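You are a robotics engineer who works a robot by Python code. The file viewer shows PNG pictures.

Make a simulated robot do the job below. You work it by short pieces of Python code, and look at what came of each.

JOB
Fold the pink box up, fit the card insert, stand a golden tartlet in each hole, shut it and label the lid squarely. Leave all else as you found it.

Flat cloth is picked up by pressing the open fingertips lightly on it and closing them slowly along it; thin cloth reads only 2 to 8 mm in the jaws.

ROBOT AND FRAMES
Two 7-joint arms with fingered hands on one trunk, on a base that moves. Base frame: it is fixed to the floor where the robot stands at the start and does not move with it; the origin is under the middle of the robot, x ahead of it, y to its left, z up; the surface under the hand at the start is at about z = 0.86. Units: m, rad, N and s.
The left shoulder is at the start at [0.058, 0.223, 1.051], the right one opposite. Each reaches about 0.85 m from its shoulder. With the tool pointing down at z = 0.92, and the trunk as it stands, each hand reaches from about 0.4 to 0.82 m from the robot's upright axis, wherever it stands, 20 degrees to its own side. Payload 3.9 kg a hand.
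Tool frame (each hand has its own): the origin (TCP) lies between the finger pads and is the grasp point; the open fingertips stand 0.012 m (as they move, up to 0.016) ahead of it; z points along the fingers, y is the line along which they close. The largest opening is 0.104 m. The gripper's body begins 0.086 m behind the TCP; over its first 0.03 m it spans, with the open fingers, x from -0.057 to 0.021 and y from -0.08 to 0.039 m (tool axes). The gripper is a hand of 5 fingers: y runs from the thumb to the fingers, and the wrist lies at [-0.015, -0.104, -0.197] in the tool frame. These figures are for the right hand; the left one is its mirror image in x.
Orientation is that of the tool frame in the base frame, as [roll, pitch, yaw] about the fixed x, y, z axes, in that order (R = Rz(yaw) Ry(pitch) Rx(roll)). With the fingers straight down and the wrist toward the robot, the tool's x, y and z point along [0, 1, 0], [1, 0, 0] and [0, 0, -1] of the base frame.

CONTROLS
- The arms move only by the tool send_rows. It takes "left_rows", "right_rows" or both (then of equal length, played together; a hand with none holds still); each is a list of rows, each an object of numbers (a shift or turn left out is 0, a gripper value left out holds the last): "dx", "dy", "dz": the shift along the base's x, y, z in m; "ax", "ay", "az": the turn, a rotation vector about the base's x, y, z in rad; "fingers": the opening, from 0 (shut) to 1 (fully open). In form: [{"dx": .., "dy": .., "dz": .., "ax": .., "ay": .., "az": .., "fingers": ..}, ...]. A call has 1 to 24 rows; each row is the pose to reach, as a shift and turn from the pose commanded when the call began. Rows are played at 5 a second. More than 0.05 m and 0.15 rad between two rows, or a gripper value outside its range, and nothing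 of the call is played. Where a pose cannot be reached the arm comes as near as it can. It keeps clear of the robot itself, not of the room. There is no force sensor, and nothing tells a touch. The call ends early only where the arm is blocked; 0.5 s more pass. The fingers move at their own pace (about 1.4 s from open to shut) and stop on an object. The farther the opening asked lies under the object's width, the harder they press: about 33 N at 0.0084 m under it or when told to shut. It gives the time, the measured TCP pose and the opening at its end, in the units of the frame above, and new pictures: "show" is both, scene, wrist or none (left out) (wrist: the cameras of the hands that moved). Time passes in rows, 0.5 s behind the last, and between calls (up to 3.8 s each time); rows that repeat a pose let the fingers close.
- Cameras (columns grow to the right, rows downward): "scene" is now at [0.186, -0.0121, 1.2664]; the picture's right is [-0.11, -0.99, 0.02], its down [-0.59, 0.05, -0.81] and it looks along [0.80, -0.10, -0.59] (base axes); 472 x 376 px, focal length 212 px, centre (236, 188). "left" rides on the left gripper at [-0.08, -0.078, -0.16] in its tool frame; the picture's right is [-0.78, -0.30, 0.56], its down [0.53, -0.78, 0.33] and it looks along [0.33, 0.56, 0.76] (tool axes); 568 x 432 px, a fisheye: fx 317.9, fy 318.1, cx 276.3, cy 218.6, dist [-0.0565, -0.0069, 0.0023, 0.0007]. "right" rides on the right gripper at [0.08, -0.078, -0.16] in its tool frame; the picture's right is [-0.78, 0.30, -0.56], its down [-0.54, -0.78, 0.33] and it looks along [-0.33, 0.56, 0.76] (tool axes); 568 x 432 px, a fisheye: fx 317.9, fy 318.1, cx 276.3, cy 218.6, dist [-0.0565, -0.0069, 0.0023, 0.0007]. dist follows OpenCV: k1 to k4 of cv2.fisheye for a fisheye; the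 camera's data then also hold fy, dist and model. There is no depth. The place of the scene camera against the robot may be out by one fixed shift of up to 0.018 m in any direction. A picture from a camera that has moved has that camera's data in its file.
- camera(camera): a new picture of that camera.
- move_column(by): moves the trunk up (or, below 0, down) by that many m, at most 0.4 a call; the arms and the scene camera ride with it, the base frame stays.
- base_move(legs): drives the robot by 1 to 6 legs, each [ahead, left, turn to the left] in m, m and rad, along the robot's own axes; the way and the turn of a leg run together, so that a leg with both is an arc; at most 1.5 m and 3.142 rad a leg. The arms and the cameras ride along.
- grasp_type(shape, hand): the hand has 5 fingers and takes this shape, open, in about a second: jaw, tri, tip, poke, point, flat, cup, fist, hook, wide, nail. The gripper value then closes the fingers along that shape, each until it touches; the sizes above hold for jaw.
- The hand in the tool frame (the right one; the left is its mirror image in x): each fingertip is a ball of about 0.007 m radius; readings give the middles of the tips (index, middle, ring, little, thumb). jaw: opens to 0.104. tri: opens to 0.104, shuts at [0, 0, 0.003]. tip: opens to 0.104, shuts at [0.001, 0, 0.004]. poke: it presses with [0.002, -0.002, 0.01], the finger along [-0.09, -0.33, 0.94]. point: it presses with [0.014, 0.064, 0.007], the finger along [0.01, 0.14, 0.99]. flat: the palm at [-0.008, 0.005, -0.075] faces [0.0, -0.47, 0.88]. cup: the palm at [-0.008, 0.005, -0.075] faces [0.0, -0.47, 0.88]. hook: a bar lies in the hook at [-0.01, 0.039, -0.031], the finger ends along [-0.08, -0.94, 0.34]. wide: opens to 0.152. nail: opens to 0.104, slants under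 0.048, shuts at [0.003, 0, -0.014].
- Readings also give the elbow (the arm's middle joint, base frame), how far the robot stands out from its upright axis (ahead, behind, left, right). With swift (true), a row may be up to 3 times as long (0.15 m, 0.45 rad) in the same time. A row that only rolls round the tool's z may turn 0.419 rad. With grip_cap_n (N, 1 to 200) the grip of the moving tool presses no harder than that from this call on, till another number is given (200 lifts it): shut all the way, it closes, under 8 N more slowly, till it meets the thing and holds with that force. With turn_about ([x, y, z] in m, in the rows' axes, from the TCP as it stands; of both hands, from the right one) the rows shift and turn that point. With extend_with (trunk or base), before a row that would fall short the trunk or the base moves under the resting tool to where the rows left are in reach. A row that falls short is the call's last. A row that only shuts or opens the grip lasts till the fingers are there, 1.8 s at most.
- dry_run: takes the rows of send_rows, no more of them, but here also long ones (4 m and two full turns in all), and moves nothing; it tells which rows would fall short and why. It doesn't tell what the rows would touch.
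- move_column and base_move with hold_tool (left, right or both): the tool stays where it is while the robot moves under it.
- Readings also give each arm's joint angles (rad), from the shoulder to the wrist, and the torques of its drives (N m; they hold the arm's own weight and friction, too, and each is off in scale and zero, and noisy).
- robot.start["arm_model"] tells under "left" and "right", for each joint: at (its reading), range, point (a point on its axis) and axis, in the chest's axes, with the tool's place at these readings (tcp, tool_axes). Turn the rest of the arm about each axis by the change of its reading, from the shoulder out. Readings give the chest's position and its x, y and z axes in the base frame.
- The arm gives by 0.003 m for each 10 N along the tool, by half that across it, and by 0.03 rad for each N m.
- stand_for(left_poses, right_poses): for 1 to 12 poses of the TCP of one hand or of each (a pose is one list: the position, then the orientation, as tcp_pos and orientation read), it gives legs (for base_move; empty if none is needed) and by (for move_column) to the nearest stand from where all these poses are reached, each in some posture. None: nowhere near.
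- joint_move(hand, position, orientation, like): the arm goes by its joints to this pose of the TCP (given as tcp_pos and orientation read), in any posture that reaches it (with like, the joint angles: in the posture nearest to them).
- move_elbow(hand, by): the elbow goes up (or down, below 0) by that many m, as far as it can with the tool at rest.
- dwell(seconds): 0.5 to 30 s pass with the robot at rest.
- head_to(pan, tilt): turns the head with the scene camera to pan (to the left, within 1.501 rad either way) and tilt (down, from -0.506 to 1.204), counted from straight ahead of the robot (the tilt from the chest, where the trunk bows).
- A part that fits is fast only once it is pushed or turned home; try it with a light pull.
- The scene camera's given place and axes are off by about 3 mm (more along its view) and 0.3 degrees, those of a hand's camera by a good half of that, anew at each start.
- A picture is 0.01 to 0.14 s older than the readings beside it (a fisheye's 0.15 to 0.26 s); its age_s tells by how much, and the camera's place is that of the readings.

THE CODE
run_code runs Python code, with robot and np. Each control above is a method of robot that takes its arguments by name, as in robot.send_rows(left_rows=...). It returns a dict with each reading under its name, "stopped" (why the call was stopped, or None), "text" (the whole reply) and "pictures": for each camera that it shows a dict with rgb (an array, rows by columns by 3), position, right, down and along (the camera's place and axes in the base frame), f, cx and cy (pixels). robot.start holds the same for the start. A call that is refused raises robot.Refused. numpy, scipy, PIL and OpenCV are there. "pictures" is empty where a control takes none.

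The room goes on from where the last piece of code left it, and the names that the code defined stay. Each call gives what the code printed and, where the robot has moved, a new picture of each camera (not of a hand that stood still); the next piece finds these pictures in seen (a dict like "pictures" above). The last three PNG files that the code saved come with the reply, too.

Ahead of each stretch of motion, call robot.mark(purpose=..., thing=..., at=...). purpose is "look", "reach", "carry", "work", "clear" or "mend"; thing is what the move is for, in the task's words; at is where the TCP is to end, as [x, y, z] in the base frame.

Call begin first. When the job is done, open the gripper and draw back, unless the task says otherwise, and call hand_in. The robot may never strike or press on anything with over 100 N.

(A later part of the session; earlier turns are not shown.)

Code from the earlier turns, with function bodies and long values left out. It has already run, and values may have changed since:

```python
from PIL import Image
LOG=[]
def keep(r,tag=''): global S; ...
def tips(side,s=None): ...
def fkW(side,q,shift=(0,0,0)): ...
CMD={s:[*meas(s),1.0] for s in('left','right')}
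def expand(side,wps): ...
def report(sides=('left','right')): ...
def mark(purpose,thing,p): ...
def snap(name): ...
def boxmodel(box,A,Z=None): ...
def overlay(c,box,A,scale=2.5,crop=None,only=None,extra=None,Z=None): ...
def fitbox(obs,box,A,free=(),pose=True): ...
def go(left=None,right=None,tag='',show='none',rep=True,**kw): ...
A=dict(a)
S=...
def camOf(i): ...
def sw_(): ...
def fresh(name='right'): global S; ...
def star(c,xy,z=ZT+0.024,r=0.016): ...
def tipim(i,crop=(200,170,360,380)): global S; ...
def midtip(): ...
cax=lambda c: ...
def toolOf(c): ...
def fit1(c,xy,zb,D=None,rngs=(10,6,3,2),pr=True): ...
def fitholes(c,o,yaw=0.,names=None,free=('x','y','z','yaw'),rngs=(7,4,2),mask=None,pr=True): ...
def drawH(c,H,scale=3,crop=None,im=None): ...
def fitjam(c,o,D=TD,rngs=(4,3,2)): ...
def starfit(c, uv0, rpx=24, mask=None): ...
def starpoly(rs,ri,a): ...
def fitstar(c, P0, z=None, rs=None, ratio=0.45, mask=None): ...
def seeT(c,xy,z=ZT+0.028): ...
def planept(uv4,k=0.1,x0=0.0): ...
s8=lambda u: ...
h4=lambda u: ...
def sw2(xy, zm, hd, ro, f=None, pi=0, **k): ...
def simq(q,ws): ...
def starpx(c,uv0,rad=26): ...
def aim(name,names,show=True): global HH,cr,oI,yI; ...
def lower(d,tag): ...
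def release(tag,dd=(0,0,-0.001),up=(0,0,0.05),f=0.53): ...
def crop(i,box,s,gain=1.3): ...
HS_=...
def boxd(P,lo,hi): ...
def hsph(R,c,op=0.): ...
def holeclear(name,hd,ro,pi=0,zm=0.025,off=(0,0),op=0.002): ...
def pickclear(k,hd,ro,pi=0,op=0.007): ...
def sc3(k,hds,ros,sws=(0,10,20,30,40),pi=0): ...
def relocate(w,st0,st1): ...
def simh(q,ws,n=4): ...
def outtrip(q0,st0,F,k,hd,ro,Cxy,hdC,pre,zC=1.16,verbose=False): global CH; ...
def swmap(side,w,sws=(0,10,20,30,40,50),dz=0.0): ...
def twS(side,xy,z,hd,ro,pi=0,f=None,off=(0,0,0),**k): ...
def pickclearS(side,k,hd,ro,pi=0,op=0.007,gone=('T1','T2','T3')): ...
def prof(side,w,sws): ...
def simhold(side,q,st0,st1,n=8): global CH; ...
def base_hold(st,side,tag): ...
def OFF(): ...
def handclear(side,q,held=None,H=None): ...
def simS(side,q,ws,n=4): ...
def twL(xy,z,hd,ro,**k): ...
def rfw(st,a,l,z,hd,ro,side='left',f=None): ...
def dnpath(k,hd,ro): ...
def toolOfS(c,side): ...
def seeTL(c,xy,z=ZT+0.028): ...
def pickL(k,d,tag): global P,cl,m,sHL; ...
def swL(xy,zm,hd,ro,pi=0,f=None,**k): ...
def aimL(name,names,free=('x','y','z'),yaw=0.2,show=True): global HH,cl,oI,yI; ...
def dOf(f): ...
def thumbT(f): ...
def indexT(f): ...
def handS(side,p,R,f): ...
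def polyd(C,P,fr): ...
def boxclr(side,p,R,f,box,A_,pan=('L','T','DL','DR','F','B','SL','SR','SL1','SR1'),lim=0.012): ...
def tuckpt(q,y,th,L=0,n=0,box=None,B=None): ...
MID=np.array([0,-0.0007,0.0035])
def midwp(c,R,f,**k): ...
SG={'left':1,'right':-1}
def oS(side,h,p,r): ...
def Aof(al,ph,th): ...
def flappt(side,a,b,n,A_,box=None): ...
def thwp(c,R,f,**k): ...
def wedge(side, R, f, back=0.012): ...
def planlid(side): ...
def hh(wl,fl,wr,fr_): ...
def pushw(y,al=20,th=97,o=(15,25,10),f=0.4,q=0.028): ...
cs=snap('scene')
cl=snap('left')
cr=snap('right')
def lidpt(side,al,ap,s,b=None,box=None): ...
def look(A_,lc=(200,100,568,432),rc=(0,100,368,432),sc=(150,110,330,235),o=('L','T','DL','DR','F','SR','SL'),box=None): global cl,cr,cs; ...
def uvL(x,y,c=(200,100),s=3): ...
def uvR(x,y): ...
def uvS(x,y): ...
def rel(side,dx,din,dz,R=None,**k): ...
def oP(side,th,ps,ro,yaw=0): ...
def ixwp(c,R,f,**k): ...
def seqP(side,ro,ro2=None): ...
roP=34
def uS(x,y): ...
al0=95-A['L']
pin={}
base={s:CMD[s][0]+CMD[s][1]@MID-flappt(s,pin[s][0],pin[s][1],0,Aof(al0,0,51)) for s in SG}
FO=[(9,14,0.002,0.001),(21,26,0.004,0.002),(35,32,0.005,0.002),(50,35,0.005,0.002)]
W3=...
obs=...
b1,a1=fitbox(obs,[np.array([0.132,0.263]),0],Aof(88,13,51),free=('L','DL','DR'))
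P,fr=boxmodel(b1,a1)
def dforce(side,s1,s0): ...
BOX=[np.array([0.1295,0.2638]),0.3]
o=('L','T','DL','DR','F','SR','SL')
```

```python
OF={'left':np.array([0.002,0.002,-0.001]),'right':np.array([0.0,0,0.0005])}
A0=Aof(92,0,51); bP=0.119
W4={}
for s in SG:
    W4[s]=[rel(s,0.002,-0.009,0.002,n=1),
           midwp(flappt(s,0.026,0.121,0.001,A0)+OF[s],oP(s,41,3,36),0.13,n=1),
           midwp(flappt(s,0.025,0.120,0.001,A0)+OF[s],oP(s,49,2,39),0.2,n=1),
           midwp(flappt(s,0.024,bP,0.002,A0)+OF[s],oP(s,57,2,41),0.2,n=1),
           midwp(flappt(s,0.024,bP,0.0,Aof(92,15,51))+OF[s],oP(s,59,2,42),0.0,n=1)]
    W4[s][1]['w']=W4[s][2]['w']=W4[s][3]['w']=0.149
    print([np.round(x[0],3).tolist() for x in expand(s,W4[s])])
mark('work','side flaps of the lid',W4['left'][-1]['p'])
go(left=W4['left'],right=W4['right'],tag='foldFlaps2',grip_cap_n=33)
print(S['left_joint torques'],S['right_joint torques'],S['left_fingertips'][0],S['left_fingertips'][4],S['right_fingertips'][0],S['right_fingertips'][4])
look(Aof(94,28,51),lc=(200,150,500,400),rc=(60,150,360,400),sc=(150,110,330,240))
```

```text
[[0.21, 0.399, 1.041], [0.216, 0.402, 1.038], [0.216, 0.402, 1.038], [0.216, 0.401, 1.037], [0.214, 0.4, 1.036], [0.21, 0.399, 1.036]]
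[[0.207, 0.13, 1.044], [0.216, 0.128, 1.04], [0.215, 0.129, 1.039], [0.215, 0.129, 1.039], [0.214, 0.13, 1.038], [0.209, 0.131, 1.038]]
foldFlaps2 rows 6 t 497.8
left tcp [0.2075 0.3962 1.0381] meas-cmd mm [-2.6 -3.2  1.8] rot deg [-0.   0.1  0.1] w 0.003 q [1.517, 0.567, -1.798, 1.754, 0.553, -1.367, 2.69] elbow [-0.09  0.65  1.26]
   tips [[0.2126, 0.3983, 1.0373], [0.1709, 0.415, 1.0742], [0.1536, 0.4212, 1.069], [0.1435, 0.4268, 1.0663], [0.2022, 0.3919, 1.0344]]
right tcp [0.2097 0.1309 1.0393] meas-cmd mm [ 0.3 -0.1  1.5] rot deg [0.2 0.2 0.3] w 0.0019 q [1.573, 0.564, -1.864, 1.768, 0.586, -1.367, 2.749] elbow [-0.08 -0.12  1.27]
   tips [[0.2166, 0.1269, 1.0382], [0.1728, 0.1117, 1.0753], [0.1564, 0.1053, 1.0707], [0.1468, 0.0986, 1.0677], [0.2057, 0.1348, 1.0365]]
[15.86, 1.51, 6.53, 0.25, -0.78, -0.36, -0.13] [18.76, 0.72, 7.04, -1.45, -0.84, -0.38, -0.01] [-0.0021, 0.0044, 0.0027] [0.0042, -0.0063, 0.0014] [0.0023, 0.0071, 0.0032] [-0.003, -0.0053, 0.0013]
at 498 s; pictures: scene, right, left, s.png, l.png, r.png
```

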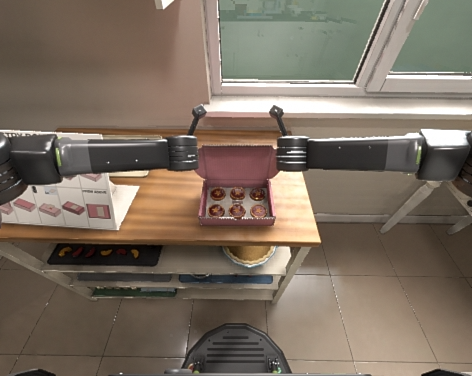

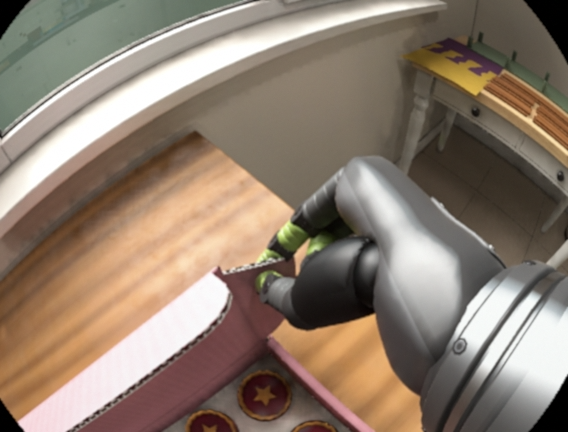

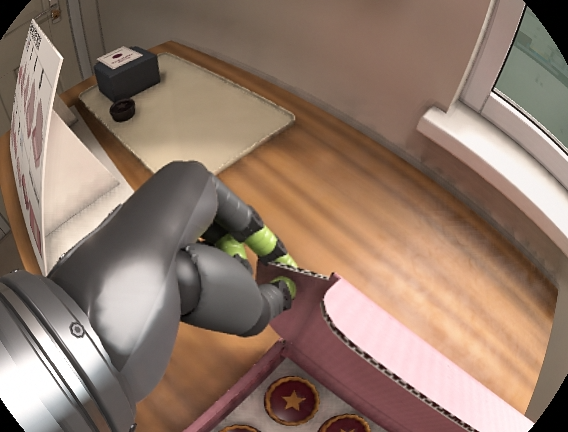

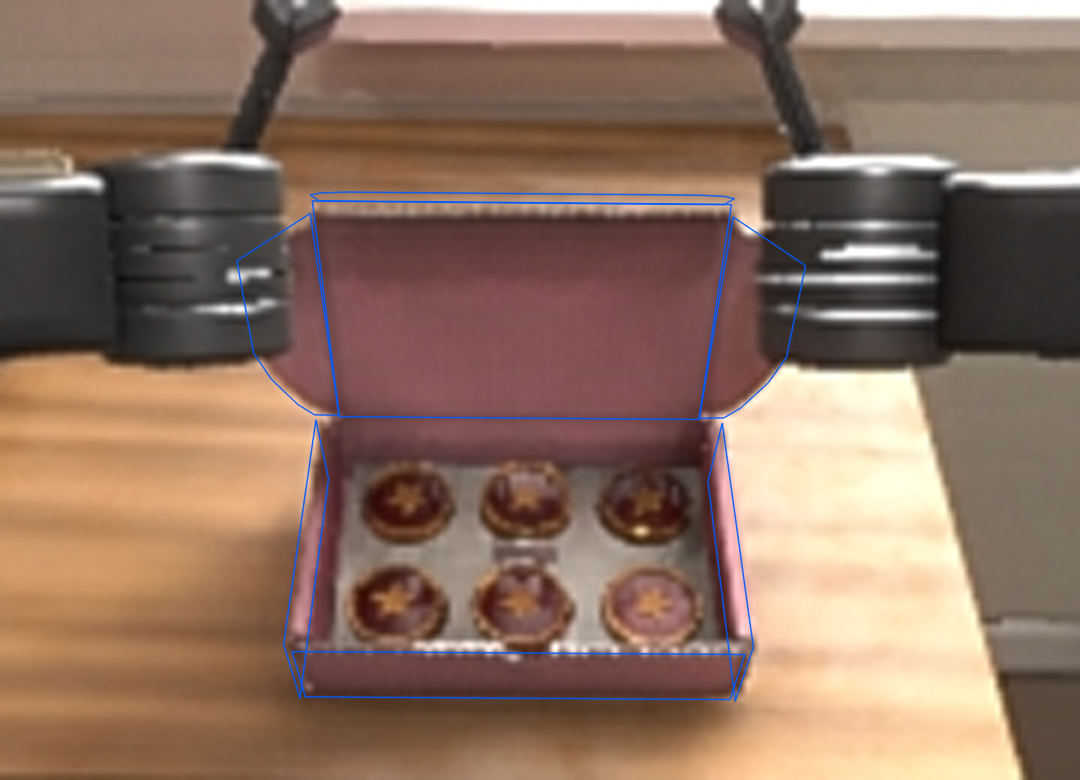

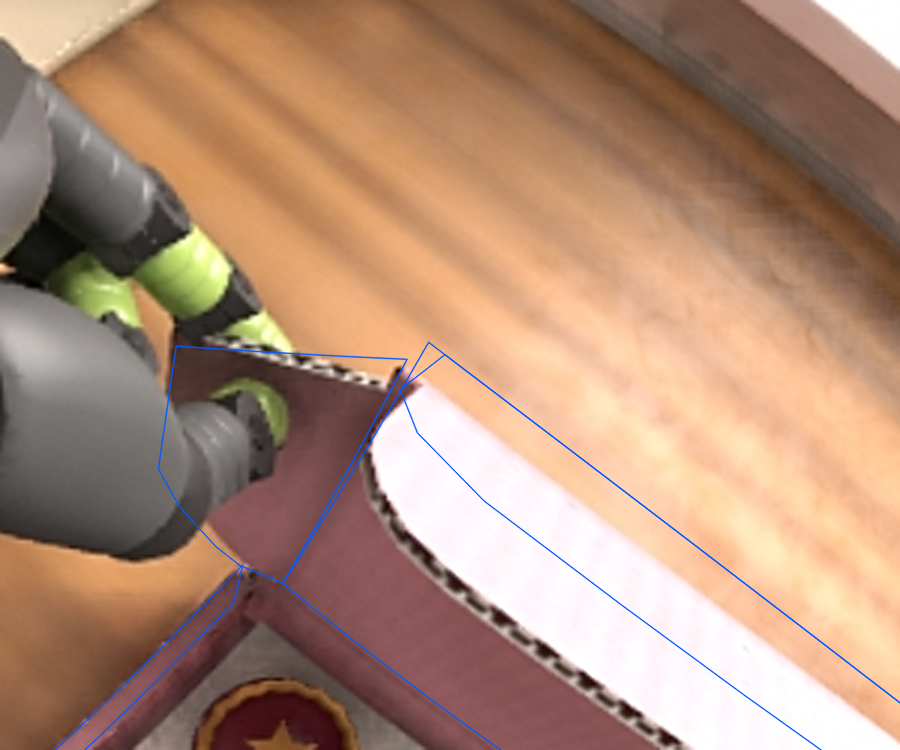

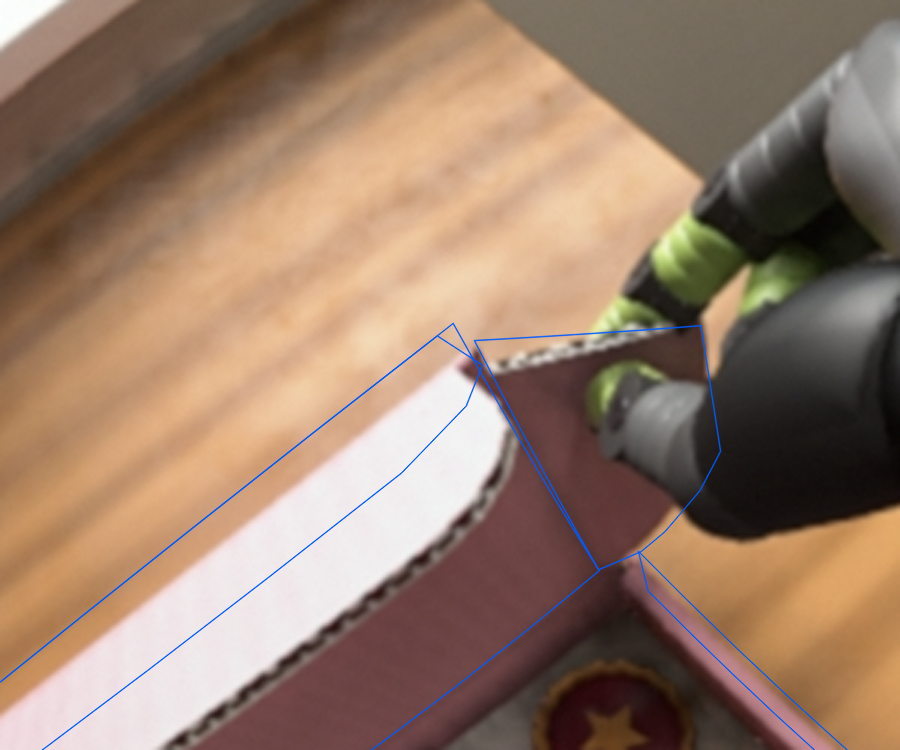

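```python
uL=lambda x,y:uvL(x,y,(200,150)); uR=lambda x,y:uvL(x,y,(60,150))
obs=[(cl,'L',(0.152,0.1082),uL(407,374)),(cl,'DL',(0.0442,0.129),uL(176,328)),(cl,'DL',(0.002,0.145),uL(388,386)),(cl,'L',(0,0.1082),uL(272,585)),
     (cr,'L',(0.152,-0.1082),uR(470,356)),(cr,'DR',(0.0442,0.129),uR(700,322)),(cr,'DR',(0.002,0.145),uR(495,370)),(cr,'L',(0,-0.1082),uR(605,565)),
     (cs,'F',(0.0535,0.117),uS(294,647)),(cs,'F',(0.0535,-0.117),uS(745,651)),(cs,'F',(0,-0.117),uS(735,695)),(cs,'F',(0,0.117),uS(305,690))]
b1,a1=fitbox(obs,[np.array([0.131,0.263]),0],Aof(90,18,51),free=('L','DL','DR'))
P,fr=boxmodel(b1,a1)
for s,k in(('left','DL'),('right','DR')):
    for i in(0,4):
        t=tips(s)[i]-fr[k][0]; print(s,i,np.round([t@fr[k][1],t@fr[k][2],t@fr[k][3]],4),S[s+'_fingertips'][i])
o=('L','T','DL','DR','F','SR','SL')
Image.fromarray(np.hstack([overlay(cl,b1,a1,scale=4,crop=(220,220,400,400),only=o),overlay(cr,b1,a1,scale=4,crop=(160,220,340,400),only=o)])).save('l.png')
```

```text
fit [array([0.1294, 0.2633]), np.float64(0.48448805774905046)] {'L': 3.8, 'DL': 14.0, 'DR': 20.2} res [1.3 1.1 1.3 3.2 3.6 4.1 2.9 2.5 0.8 0.5 0.9 1.2]
left 0 [ 0.0255  0.1218 -0.0053] [-0.0021, 0.0044, 0.0027]
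left 4 [0.022  0.1187 0.0063] [0.0042, -0.0063, 0.0014]
right 0 [ 0.027   0.1227 -0.0106] [0.0023, 0.0071, 0.0032]
right 4 [0.0232 0.1208 0.0023] [-0.003, -0.0053, 0.0013]
at 498 s; pictures: l.png
```

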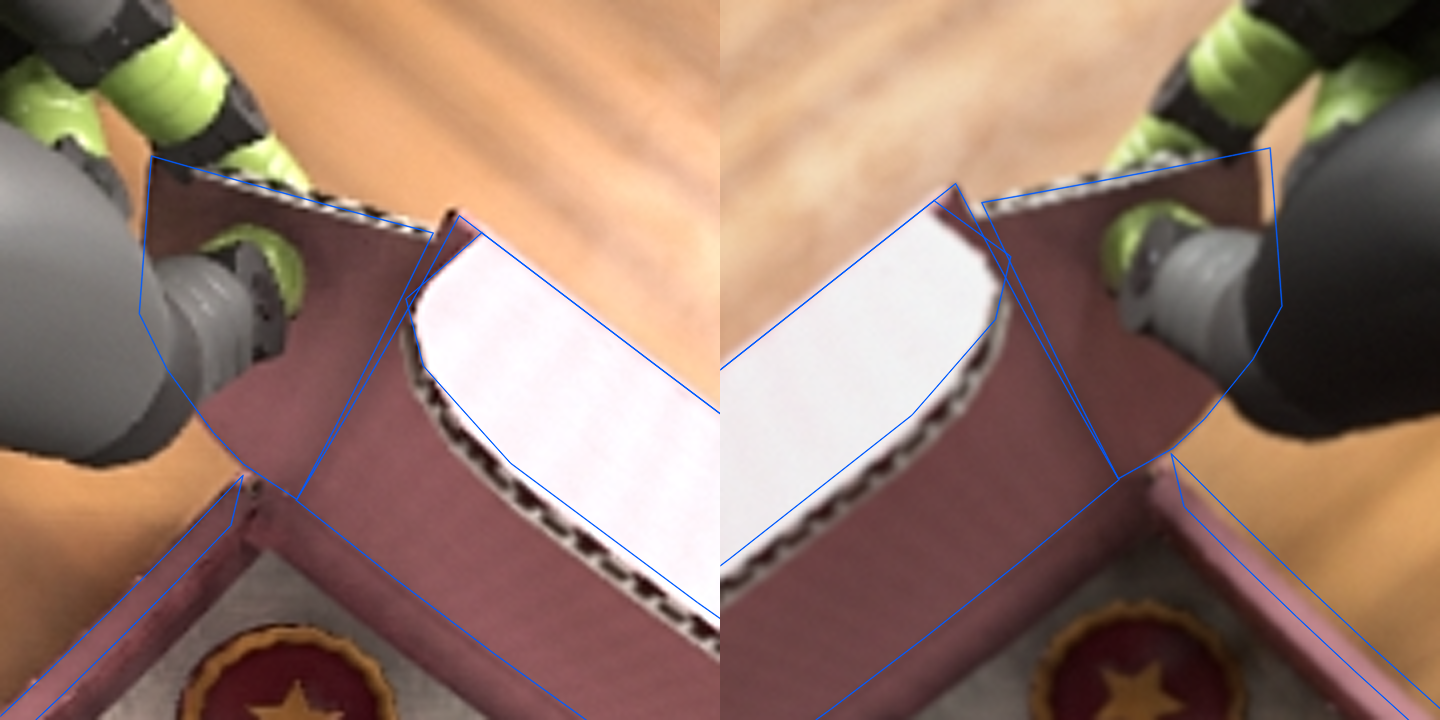

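```python
BOX=[np.array([0.1296,0.2635]),0.4]
steps=[(-0.002,0.004,-0.001),(-0.005,0.008,-0.002),(-0.009,0.0115,-0.002)]
W5={s:[rel(s,*k) for k in steps] for s in SG}
mark('work','side flaps of the lid',W5['left'][-1]['p'])
go(left=W5['left'],right=W5['right'],tag='foldFlaps3')
print(S['left_joint torques'],S['right_joint torques'],S['left_fingertips'][0],S['left_fingertips'][4],S['right_fingertips'][0],S['right_fingertips'][4])
for s in SG: print(s,dforce(s,LOG[-1][1],LOG[-2][1]))
look(Aof(91.5,42,51),lc=(200,150,500,400),rc=(60,150,360,400),sc=(150,110,330,240))
```

```text
foldFlaps3 rows 3 t 498.9
left tcp [0.1983 0.3904 1.0366] meas-cmd mm [-2.7  2.5  2.3] rot deg [0.3 0.1 0.7] w 0.003 q [1.51, 0.555, -1.794, 1.782, 0.545, -1.412, 2.714] elbow [-0.09  0.64  1.25]
   tips [[0.2051, 0.3947, 1.0353], [0.1602, 0.4118, 1.076], [0.1437, 0.418, 1.0712], [0.1329, 0.4226, 1.0666], [0.1939, 0.3912, 1.0341]]
right tcp [0.2013 0.1368 1.0386] meas-cmd mm [ 0.9 -5.7  2.8] rot deg [-0.1  0.  -0.3] w 0.0025 q [1.52, 0.56, -1.803, 1.791, 0.555, -1.429, 2.735] elbow [-0.08 -0.12  1.26]
   tips [[0.2093, 0.1318, 1.0364], [0.1623, 0.117, 1.0776], [0.1465, 0.1088, 1.0724], [0.135, 0.1032, 1.0701], [0.1975, 0.1349, 1.0368]]
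[13.95, -3.95, 7.24, 3.91, -0.33, 1.63, -0.13] [16.26, -5.2, 7.28, 1.79, -0.45, 1.66, -0.05] [-0.002, 0.0072, 0.0033] [0.0049, -0.0015, -0.0008] [0.002, 0.0084, 0.0044] [-0.0044, -0.0003, -0.0013]
left [-1.8 -9.1 -1.3]
right [-0.2  9.2 -2.8]
at 499 s; pictures: scene, right, left, s.png, l.png, r.png
```

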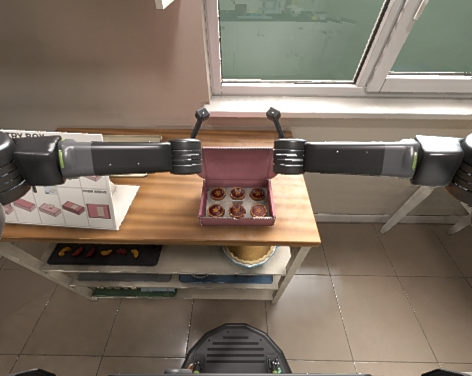

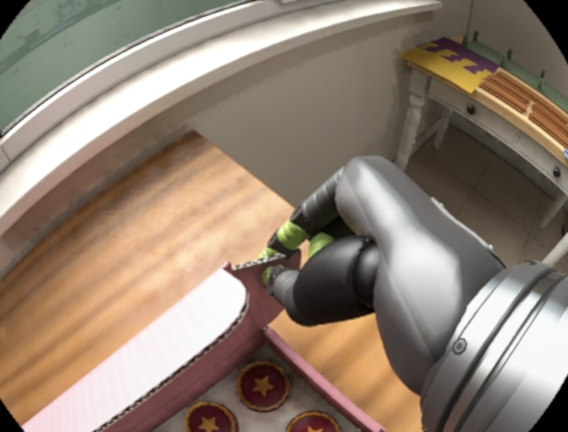

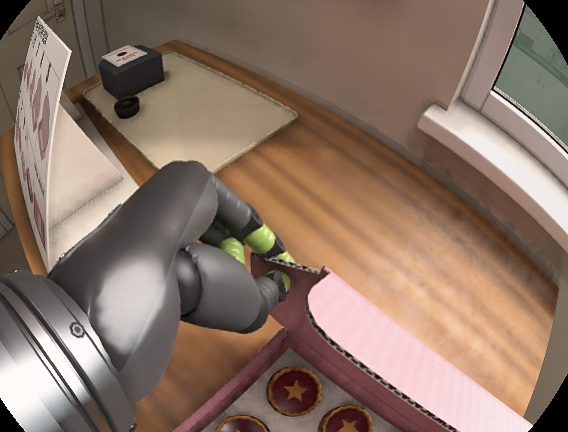

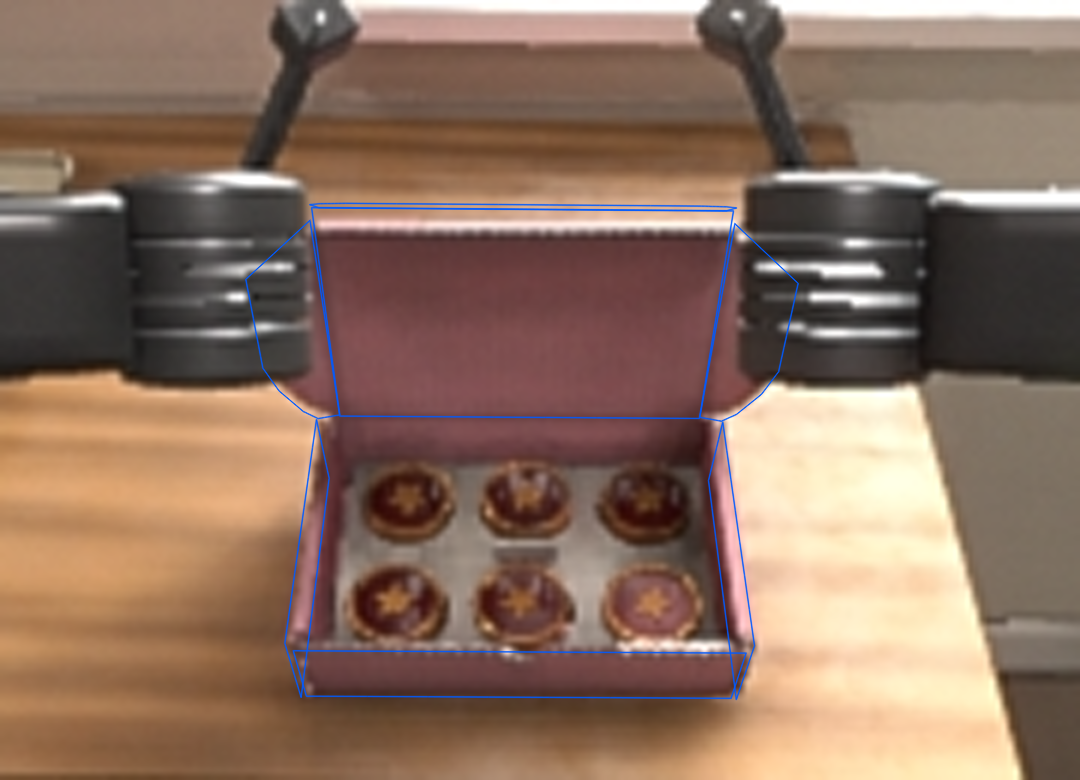

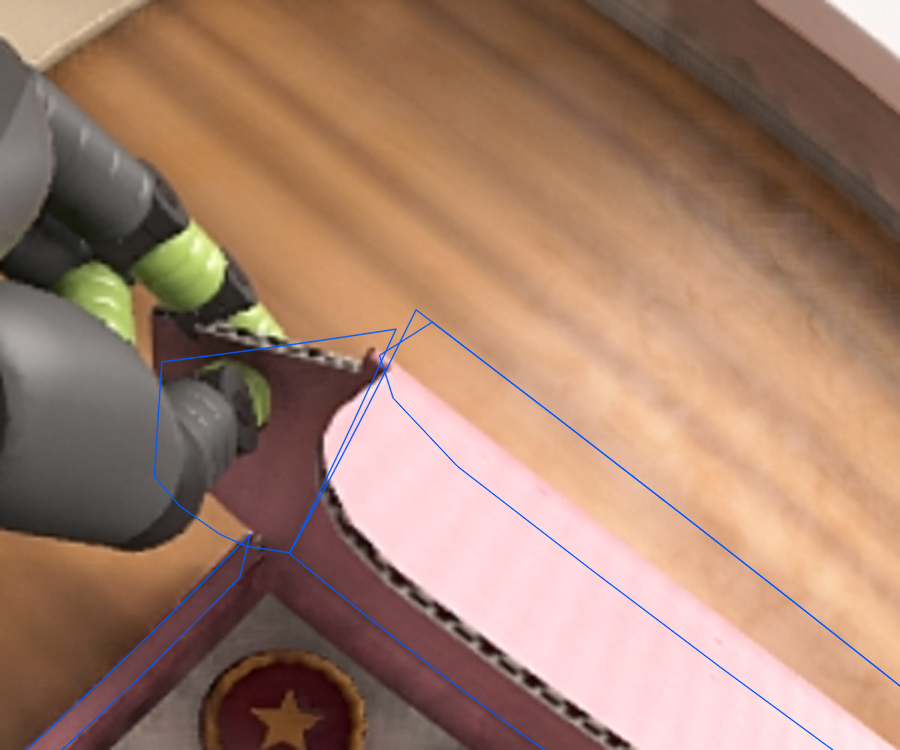

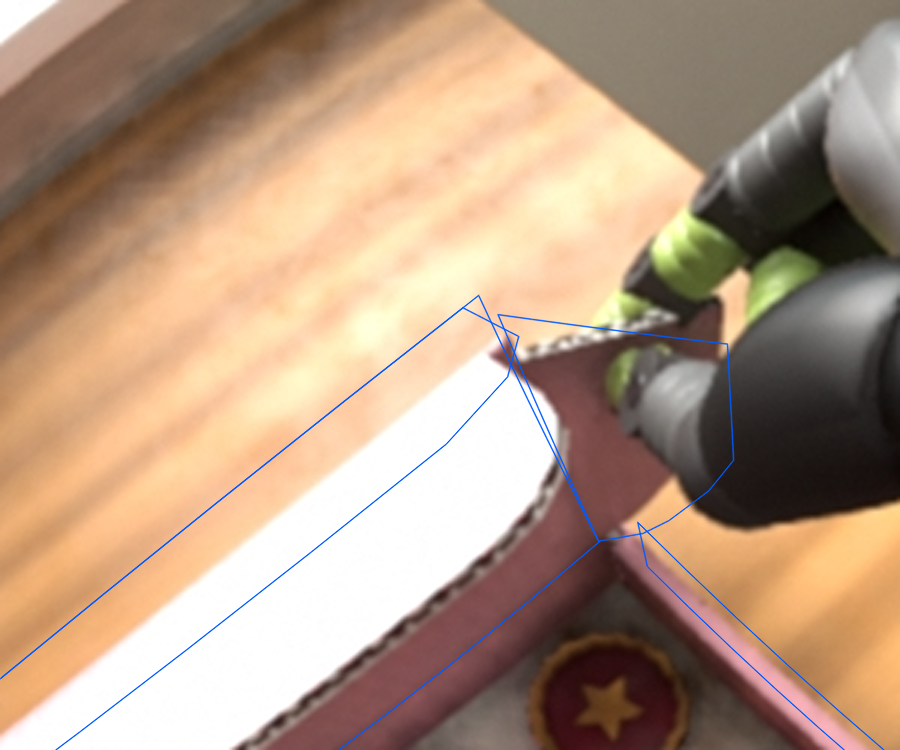

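```python
SH={'left':'tip','right':'tip'}
def jawS(side,p,R,f):
    o=0.007+0.052*f
    ch=lambda x,dz,xk:[[x,o,0.004+dz,0.007],[x,o+0.009-0.003*f,-0.006+dz,0.008],[x,o*0.8+0.016,-0.018+dz,0.0085],[x,o*0.62+0.021,-0.032+dz,0.009],[(x+xk)/2,o*0.35+0.022,-0.055+dz/2,0.01],[xk,0.027,-0.08,0.012]]
    H=HS_[7:14].copy(); H[:,1]-=(0.008+0.052*f-0.036)*np.array([1,.9,.8,.7,.6,.5,.3])
    G={'i':ch(0.006,0,0.01),'m':ch(-0.011,0,-0.008),'r':ch(-0.0275,-0.004,-0.026),'l':ch(-0.042,-0.016,-0.044),'th':H}
    out={}
    for k,v in G.items():
        v=np.array(v,float); 
        if side=='left': v[:,0]*=-1
        out[k]=(p+v[:,:3]@R.T,v[:,3])
    return out
def jawclr(side,p,R,f,box,A_,lim=0.006,pan=('L','T','DL','DR','SL','SR','SL1','SR1','F')):
    P,fr=boxmodel(box,A_); out={}
    for g,(C,r) in jawS(side,p,R,f).items():
        for k in pan:
            m=(polyd(C,P[k],fr[k])-r).min()
            if m<lim: out[g+'-'+k]=round(float(m*1000),1)
    return out
for ro in(30,38,45):
  for a,b in((0.014,0.122),(0.017,0.120)):
    print(ro,a,b)
    for ph in(12,40,62,75):
        A_=Aof(92,ph,51); th=min(ph,62)
        w={s:midwp(flappt(s,a,b,0,A_),oP(s,th,2,ro),0) for s in SG}
        G=jawS('left',w['left']['p'],w['left']['R'],0); F=boxmodel(BOX,A_)[1]['DL']
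        ab={k:np.round([(G[k][0][0]-F[0])@F[1],(G[k][0][0]-F[0])@F[2]],3).tolist() for k in('i','m','r','l')} if ph==12 else ''
        r=simS('left',S['left_joint angles'],[w['left']]); r2=simS('right',S['right_joint angles'],[w['right']])
        print('   ',ph,jawclr('left',w['left']['p'],w['left']['R'],0.01,BOX,A_),ab,'hh',hh(w['left'],0,w['right'],0),r[1],r[2],r[5],r2[2],r2[5])
```

```text
30 0.014 0.122
    12 {'i-L': 3.8, 'i-DL': 0.2, 'm-DL': 0.3, 'r-DL': 0.4, 'th-DL': -1.2} {'i': [0.008, 0.125], 'm': [0.023, 0.116], 'r': [0.04, 0.111], 'l': [0.058, 0.114]} hh 0.191 {} 0.49 17 0.47 17
    40 {'i-L': 3.8, 'i-DL': 0.2, 'm-DL': 0.3, 'r-DL': 0.4, 'th-DL': -1.2}  hh 0.111 {} 0.4 10 0.38 11
    62 {'i-L': 3.8, 'i-DL': 0.2, 'm-DL': 0.3, 'r-DL': 0.4, 'th-T': 1.5, 'th-DL': -1.2}  hh 0.053 {} 0.34 8 0.32 8
    75 {'i-L': 1.6, 'i-DL': -1.3, 'm-DL': 2.1, 'r-DL': 5.9, 'th-T': 2.1, 'th-DL': -1.3}  hh 0.048 {} 0.34 8 0.32 8
30 0.017 0.12
    12 {'i-DL': 0.2, 'm-DL': 0.3, 'r-DL': 0.4, 'th-DL': -1.2} {'i': [0.011, 0.123], 'm': [0.026, 0.114], 'r': [0.043, 0.109], 'l': [0.061, 0.112]} hh 0.197 {} 0.49 17 0.47 17
    40 {'i-DL': 0.2, 'm-DL': 0.3, 'r-DL': 0.4, 'th-DL': -1.2}  hh 0.116 {} 0.4 10 0.38 11
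    62 {'i-DL': 0.2, 'm-DL': 0.3, 'r-DL': 0.4, 'th-T': 4.9, 'th-DL': -1.2}  hh 0.056 {} 0.34 8 0.32 8
    75 {'i-L': 3.9, 'i-DL': -1.3, 'm-DL': 2.1, 'r-DL': 5.9, 'th-T': 5.6, 'th-DL': -1.3}  hh 0.049 {} 0.34 8 0.32 8
38 0.014 0.122
    12 {'i-L': 4.1, 'i-DL': 0.2, 'm-DL': 0.3, 'r-DL': 0.4, 'th-DL': -1.2} {'i': [0.009, 0.125], 'm': [0.022, 0.115], 'r': [0.038, 0.108], 'l': [0.057, 0.108]} hh 0.224 {} 0.46 19 0.44 18
    40 {'i-L': 4.1, 'i-DL': 0.2, 'm-DL': 0.3, 'r-DL': 0.4, 'th-DL': -1.2}  hh 0.151 {} 0.37 10 0.35 10
    62 {'i-L': 4.1, 'i-DL': 0.2, 'm-DL': 0.3, 'r-DL': 0.4, 'th-DL': -1.2}  hh 0.074 {} 0.31 6 0.32 4
    75 {'i-L': 1.9, 'i-DL': -1.2, 'm-DL': 1.9, 'r-DL': 5.5, 'th-DL': -1.3}  hh 0.068 {} 0.31 6 0.31 4
38 0.017 0.12
    12 {'i-DL': 0.2, 'm-DL': 0.3, 'r-DL': 0.4, 'th-DL': -1.2} {'i': [0.012, 0.123], 'm': [0.025, 0.113], 'r': [0.041, 0.106], 'l': [0.06, 0.106]} hh 0.23 {} 0.46 19 0.44 19
    40 {'i-DL': 0.2, 'm-DL': 0.3, 'r-DL': 0.4, 'th-DL': -1.2}  hh 0.155 {} 0.37 10 0.35 10
    62 {'i-DL': 0.2, 'm-DL': 0.3, 'r-DL': 0.4, 'th-DL': -1.2}  hh 0.077 {} 0.32 6 0.31 4
    75 {'i-L': 4.3, 'i-DL': -1.2, 'm-DL': 1.9, 'r-DL': 5.5, 'th-DL': -1.3}  hh 0.07 {} 0.31 5 0.31 4
45 0.014 0.122
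    12 {'i-L': 4.4, 'i-DL': 0.2, 'm-DL': 0.3, 'r-DL': 0.4, 'l-DL': 5.4, 'th-DL': -1.2} {'i': [0.009, 0.126], 'm': [0.021, 0.114], 'r': [0.036, 0.105], 'l': [0.055, 0.103]} hh 0.224 {'card': 0.11} 0.43 22 0.41 20
    40 {'i-L': 4.4, 'i-DL': 0.2, 'm-DL': 0.3, 'r-DL': 0.4, 'l-DL': 5.4, 'th-DL': -1.2}  hh 0.184 {} 0.34 9 0.32 9
    62 {'i-L': 4.4, 'i-DL': 0.2, 'm-DL': 0.3, 'r-DL': 0.4, 'l-DL': 5.4, 'th-DL': -1.2}  hh 0.09 {} 0.32 -1 0.31 -3
    75 {'i-L': 2.3, 'i-DL': -1.1, 'm-DL': 1.7, 'r-DL': 5.1, 'th-DL': -1.3}  hh 0.084 {} 0.32 -1 0.32 -3
45 0.017 0.12
    12 {'i-DL': 0.2, 'm-DL': 0.3, 'r-DL': 0.4, 'th-DL': -1.2} {'i': [0.012, 0.124], 'm': [0.024, 0.112], 'r': [0.039, 0.103], 'l': [0.058, 0.101]} hh 0.23 {'card': 0.108} 0.43 22 0.41 20
    40 {'i-DL': 0.2, 'm-DL': 0.3, 'r-DL': 0.4, 'th-DL': -1.2}  hh 0.189 {} 0.34 9 0.32 9
    62 {'i-DL': 0.2, 'm-DL': 0.3, 'r-DL': 0.4, 'th-DL': -1.2}  hh 0.093 {} 0.32 -1 0.32 -3
    75 {'i-L': 4.7, 'i-DL': -1.1, 'm-DL': 1.7, 'r-DL': 5.1, 'th-DL': -1.3}  hh 0.086 {} 0.32 -2 0.32 -3
at 499 s; pictures: none, as the robot has not moved
```

```python
roJ=40; aJ,bJ=0.0135,0.121
W6={}
for s in SG:
    Rj=oP(s,26,2,roJ); g=flappt(s,aJ,bJ,0,Aof(91,20,51))+OF[s]
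    W6[s]=[rel(s,0.006,-0.010,0.002,n=1),
           midwp(flappt(s,0.027,0.123,0,Aof(91,12,51))+OF[s],oP(s,52,2,42),0.16,n=1,w=0.149),
           midwp(flappt(s,0.029,0.129,0,Aof(91,12,51))+OF[s],oP(s,44,2,41),0.3,n=1,w=0.149),
           midwp(g-0.024*Rj[:,2],Rj,0.5,n=3,w=0.149)]
    for x in expand(s,W6[s]): print(s,x[0].round(3),boxclr(s,*x,BOX,Aof(91,9,51),lim=0.006))
    w=W6[s][-1]; print(jawclr(s,w['p'],w['R'],1,BOX,Aof(91,9,51),lim=0.03))
mark('mend','side flaps of the lid',W6['left'][-1]['p'])
go(left=W6['left'],right=W6['right'],tag='relFlaps')
for s in SG:
    keep(robot.grasp_type(shape='jaw',hand=s),'jaw'+s); CMD[s][2]=1.0; SH[s]='jaw'
report()
look(Aof(91,9,51),lc=(200,150,500,400),rc=(60,150,360,400),sc=(150,110,330,240))
```

```text
left [0.207 0.398 1.036] {'idx-DL': -4.7, 'th-DL': -3.5}
left [0.209 0.403 1.04 ] {'idx-DL': 4.2, 'th-DL': 1.2}
left [0.209 0.405 1.046] {}
left [0.207 0.404 1.05 ] {}
left [0.206 0.404 1.053] {}
left [0.205 0.403 1.057] {}
{}
right [0.206 0.133 1.038] {'idx-DR': -7.6, 'th-DR': -0.8}
right [0.209 0.127 1.042] {'idx-DR': 1.7, 'th-DR': 3.4}
right [0.209 0.125 1.048] {}
right [0.207 0.126 1.051] {}
right [0.206 0.126 1.055] {}
right [0.204 0.127 1.058] {}
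{}
relFlaps rows 6 t 500.7
left tcp [0.2027 0.4009 1.0581] meas-cmd mm [-2.  -2.2  1.2] rot deg [0.3 0.  0.2] w 0.047 q [1.611, 0.792, -1.845, 1.756, 0.75, -0.756, 2.087] elbow [-0.14  0.7   1.28]
   tips [[0.2327, 0.4129, 1.0537], [0.1824, 0.4337, 1.0905], [0.1724, 0.4474, 1.0874], [0.1662, 0.459, 1.0853], [0.1741, 0.3862, 1.0558]]
right tcp [0.2033 0.128  1.0591] meas-cmd mm [-1.1  1.   0.7] rot deg [-0.1  0.1  0.1] w 0.0458 q [1.627, 0.806, -1.861, 1.778, 0.735, -0.771, 2.131] elbow [-0.13 -0.18  1.28]
   tips [[0.233, 0.116, 1.055], [0.1841, 0.0954, 1.091], [0.1731, 0.0812, 1.0891], [0.1654, 0.0676, 1.0869], [0.1751, 0.1435, 1.0573]]
left tcp [0.2028 0.4009 1.0579] meas-cmd mm [-1.9 -2.2  1. ] rot deg [0.3 0.  0.2] w 0.1028 q [1.611, 0.792, -1.843, 1.758, 0.749, -0.757, 2.089] elbow [-0.14  0.7   1.28]
   tips [[0.2563, 0.4189, 1.0573], [0.2528, 0.4321, 1.0468], [0.245, 0.4463, 1.0386], [0.2327, 0.4651, 1.0446], [0.1507, 0.3735, 1.0576]]
right tcp [0.2036 0.1278 1.0589] meas-cmd mm [-0.8  0.8  0.5] rot deg [-0.   0.2 -0. ] w 0.0989 q [1.627, 0.806, -1.861, 1.778, 0.733, -0.771, 2.133] elbow [-0.13 -0.18  1.28]
   tips [[0.2582, 0.109, 1.0581], [0.2484, 0.0992, 1.0473], [0.239, 0.0888, 1.0386], [0.2281, 0.0681, 1.0424], [0.1507, 0.1547, 1.0588]]
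at 503 s; pictures: scene, right, left, s.png, l.png, r.png
```

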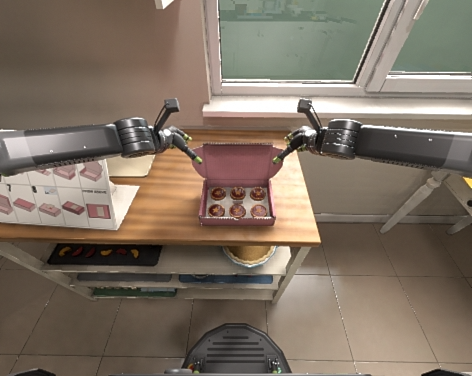

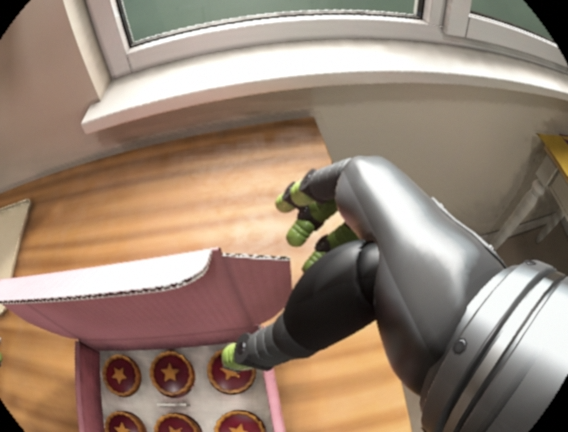

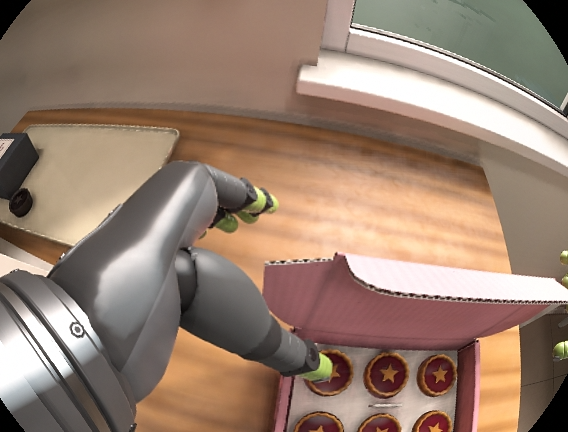

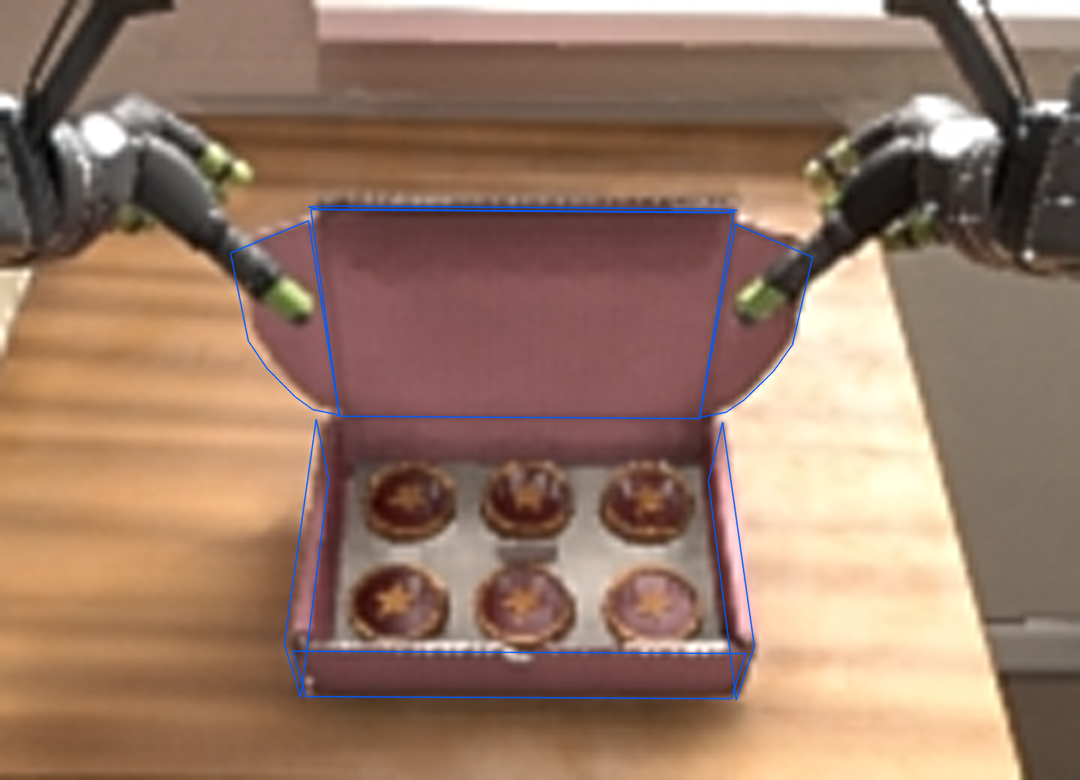

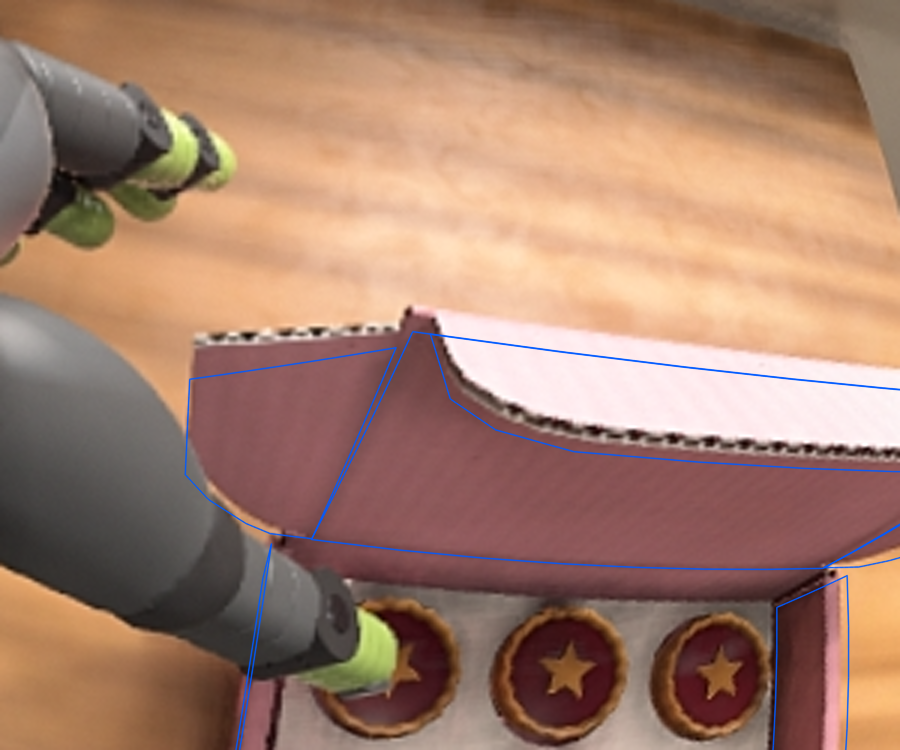

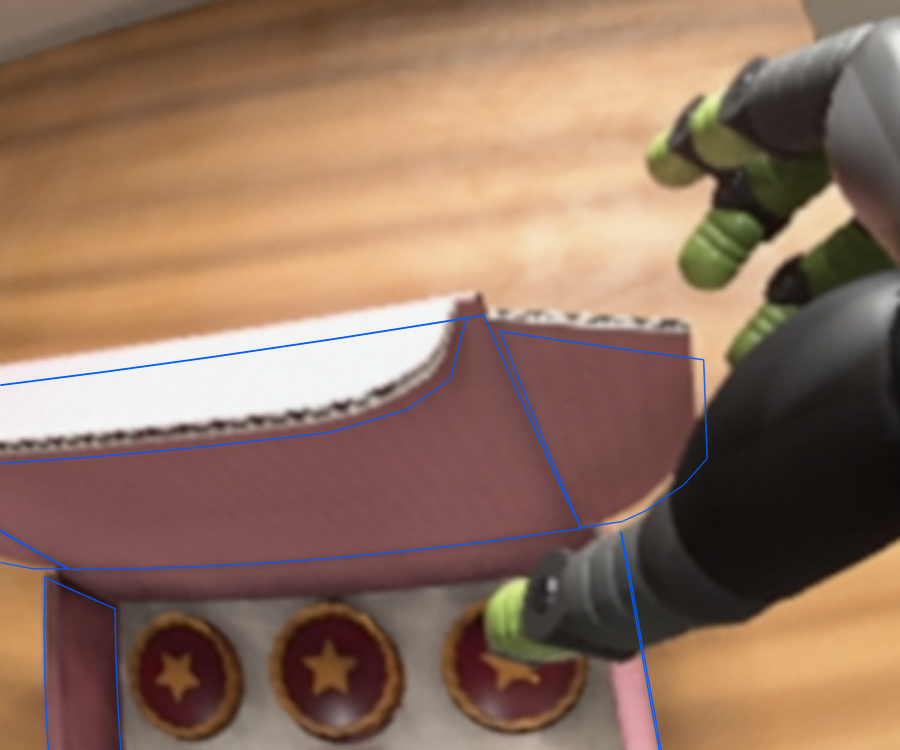

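```python
BOX=[np.array([0.1308,0.2636]),0.4]; aJ=0.0125; alJ=92.5
OF={'left':np.array([0.002,0.0025,-0.001]),'right':np.array([0.0007,-0.0003,0.0])}
W7={};W8={}
for s in SG:
    g=lambda ph,th,f,**k:midwp(flappt(s,aJ,bJ,0,Aof(alJ,ph,51))+OF[s],oP(s,th,2,roJ),f,**k)
    W7[s]=[g(16,22,0.6,n=4),g(16,22,0.0,n=1)]
    W8[s]=[g(th,th,0.0,w=0.13) for th in(29,36,43,50,56,62)]
mark('work','side flaps of the lid',W8['left'][-1]['p'])
go(left=W7['left'],right=W7['right'],tag='jawFlaps',grip_cap_n=30)
cl0=snap('left'); cr0=snap('right')
print(S['left_fingertips'],S['right_fingertips'])
go(left=W8['left'],right=W8['right'],tag='jawFold')
print(S['left_joint torques'],S['right_joint torques'],S['left_fingertips'],S['right_fingertips'])
look(Aof(alJ,60,51),lc=(200,150,500,400),rc=(60,150,360,400),sc=(150,110,330,240))
```

```text
jawFlaps rows 5 t 507.0
left tcp [0.2147 0.3856 1.0391] meas-cmd mm [-1.8 -3.6  0.9] rot deg [ 0.   0.  -0.2] w 0.0 q [1.573, 0.742, -1.852, 1.663, 0.773, -0.649, 2.012] elbow [-0.13  0.69  1.27]
   tips [[0.2209, 0.381, 1.0397], [0.2195, 0.3943, 1.028], [0.2177, 0.4096, 1.0218], [0.2006, 0.4242, 1.0205], [0.2086, 0.3822, 1.038]]
right tcp [0.2161 0.1418 1.0416] meas-cmd mm [-0.9  0.5  2.4] rot deg [ 0.1 -0.2 -0.1] w 0.0003 q [1.583, 0.757, -1.862, 1.689, 0.74, -0.674, 2.072] elbow [-0.12 -0.17  1.27]
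   tips [[0.2226, 0.148, 1.0432], [0.2196, 0.133, 1.0306], [0.2198, 0.1165, 1.0242], [0.2016, 0.1028, 1.0234], [0.2106, 0.1451, 1.0401]]
[[-0.0056, 0.004, 0.0036], [0.0118, 0.008, 0.0044], [0.0271, 0.0122, -0.0003], [0.0435, 0.0018, -0.0116], [0.0002, -0.0069, 0.0016]] [[0.0074, 0.0037, 0.0039], [-0.0122, 0.0069, 0.004], [-0.0279, 0.0135, -0.0009], [-0.0437, 0.0019, -0.0124], [-0.0003, -0.0062, 0.0019]]
jawFold rows 6 t 508.8
left tcp [0.2049 0.3829 1.0393] meas-cmd mm [-2.7  0.6  0.7] rot deg [ 0.4 -0.4 -0.2] w 0.0 q [1.525, 0.497, -1.778, 1.728, 0.6, -1.464, 2.697] elbow [-0.08  0.62  1.26]
   tips [[0.2126, 0.3833, 1.0399], [0.2029, 0.393, 1.0285], [0.1925, 0.4045, 1.0229], [0.1693, 0.4039, 1.0214], [0.202, 0.3774, 1.0367]]
right tcp [0.2069 0.1459 1.0407] meas-cmd mm [-0.9 -2.2  1.1] rot deg [-0.1 -0.2  0. ] w 0.0003 q [1.525, 0.501, -1.773, 1.73, 0.607, -1.489, 2.716] elbow [-0.07 -0.1   1.25]
   tips [[0.2152, 0.1456, 1.0419], [0.2038, 0.1366, 1.0299], [0.1927, 0.1237, 1.0238], [0.1707, 0.1247, 1.0233], [0.2051, 0.1508, 1.039]]
[16.01, -0.84, 7.44, 0.54, -0.81, 0.39, 0.04] [16.3, -1.93, 6.68, -0.53, -0.31, 0.47, 0.04] [[-0.0056, 0.004, 0.0036], [0.0118, 0.008, 0.0044], [0.0267, 0.0133, -0.0003], [0.0435, 0.0018, -0.0116], [0.0016, -0.0062, 0.0021]] [[0.0064, 0.0041, 0.0035], [-0.0122, 0.0069, 0.004], [-0.0284, 0.0131, -0.0012], [-0.0437, 0.0019, -0.0124], [-0.0005, -0.0052, 0.0018]]
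at 509 s; pictures: scene, right, left, s.png, l.png, r.png
```

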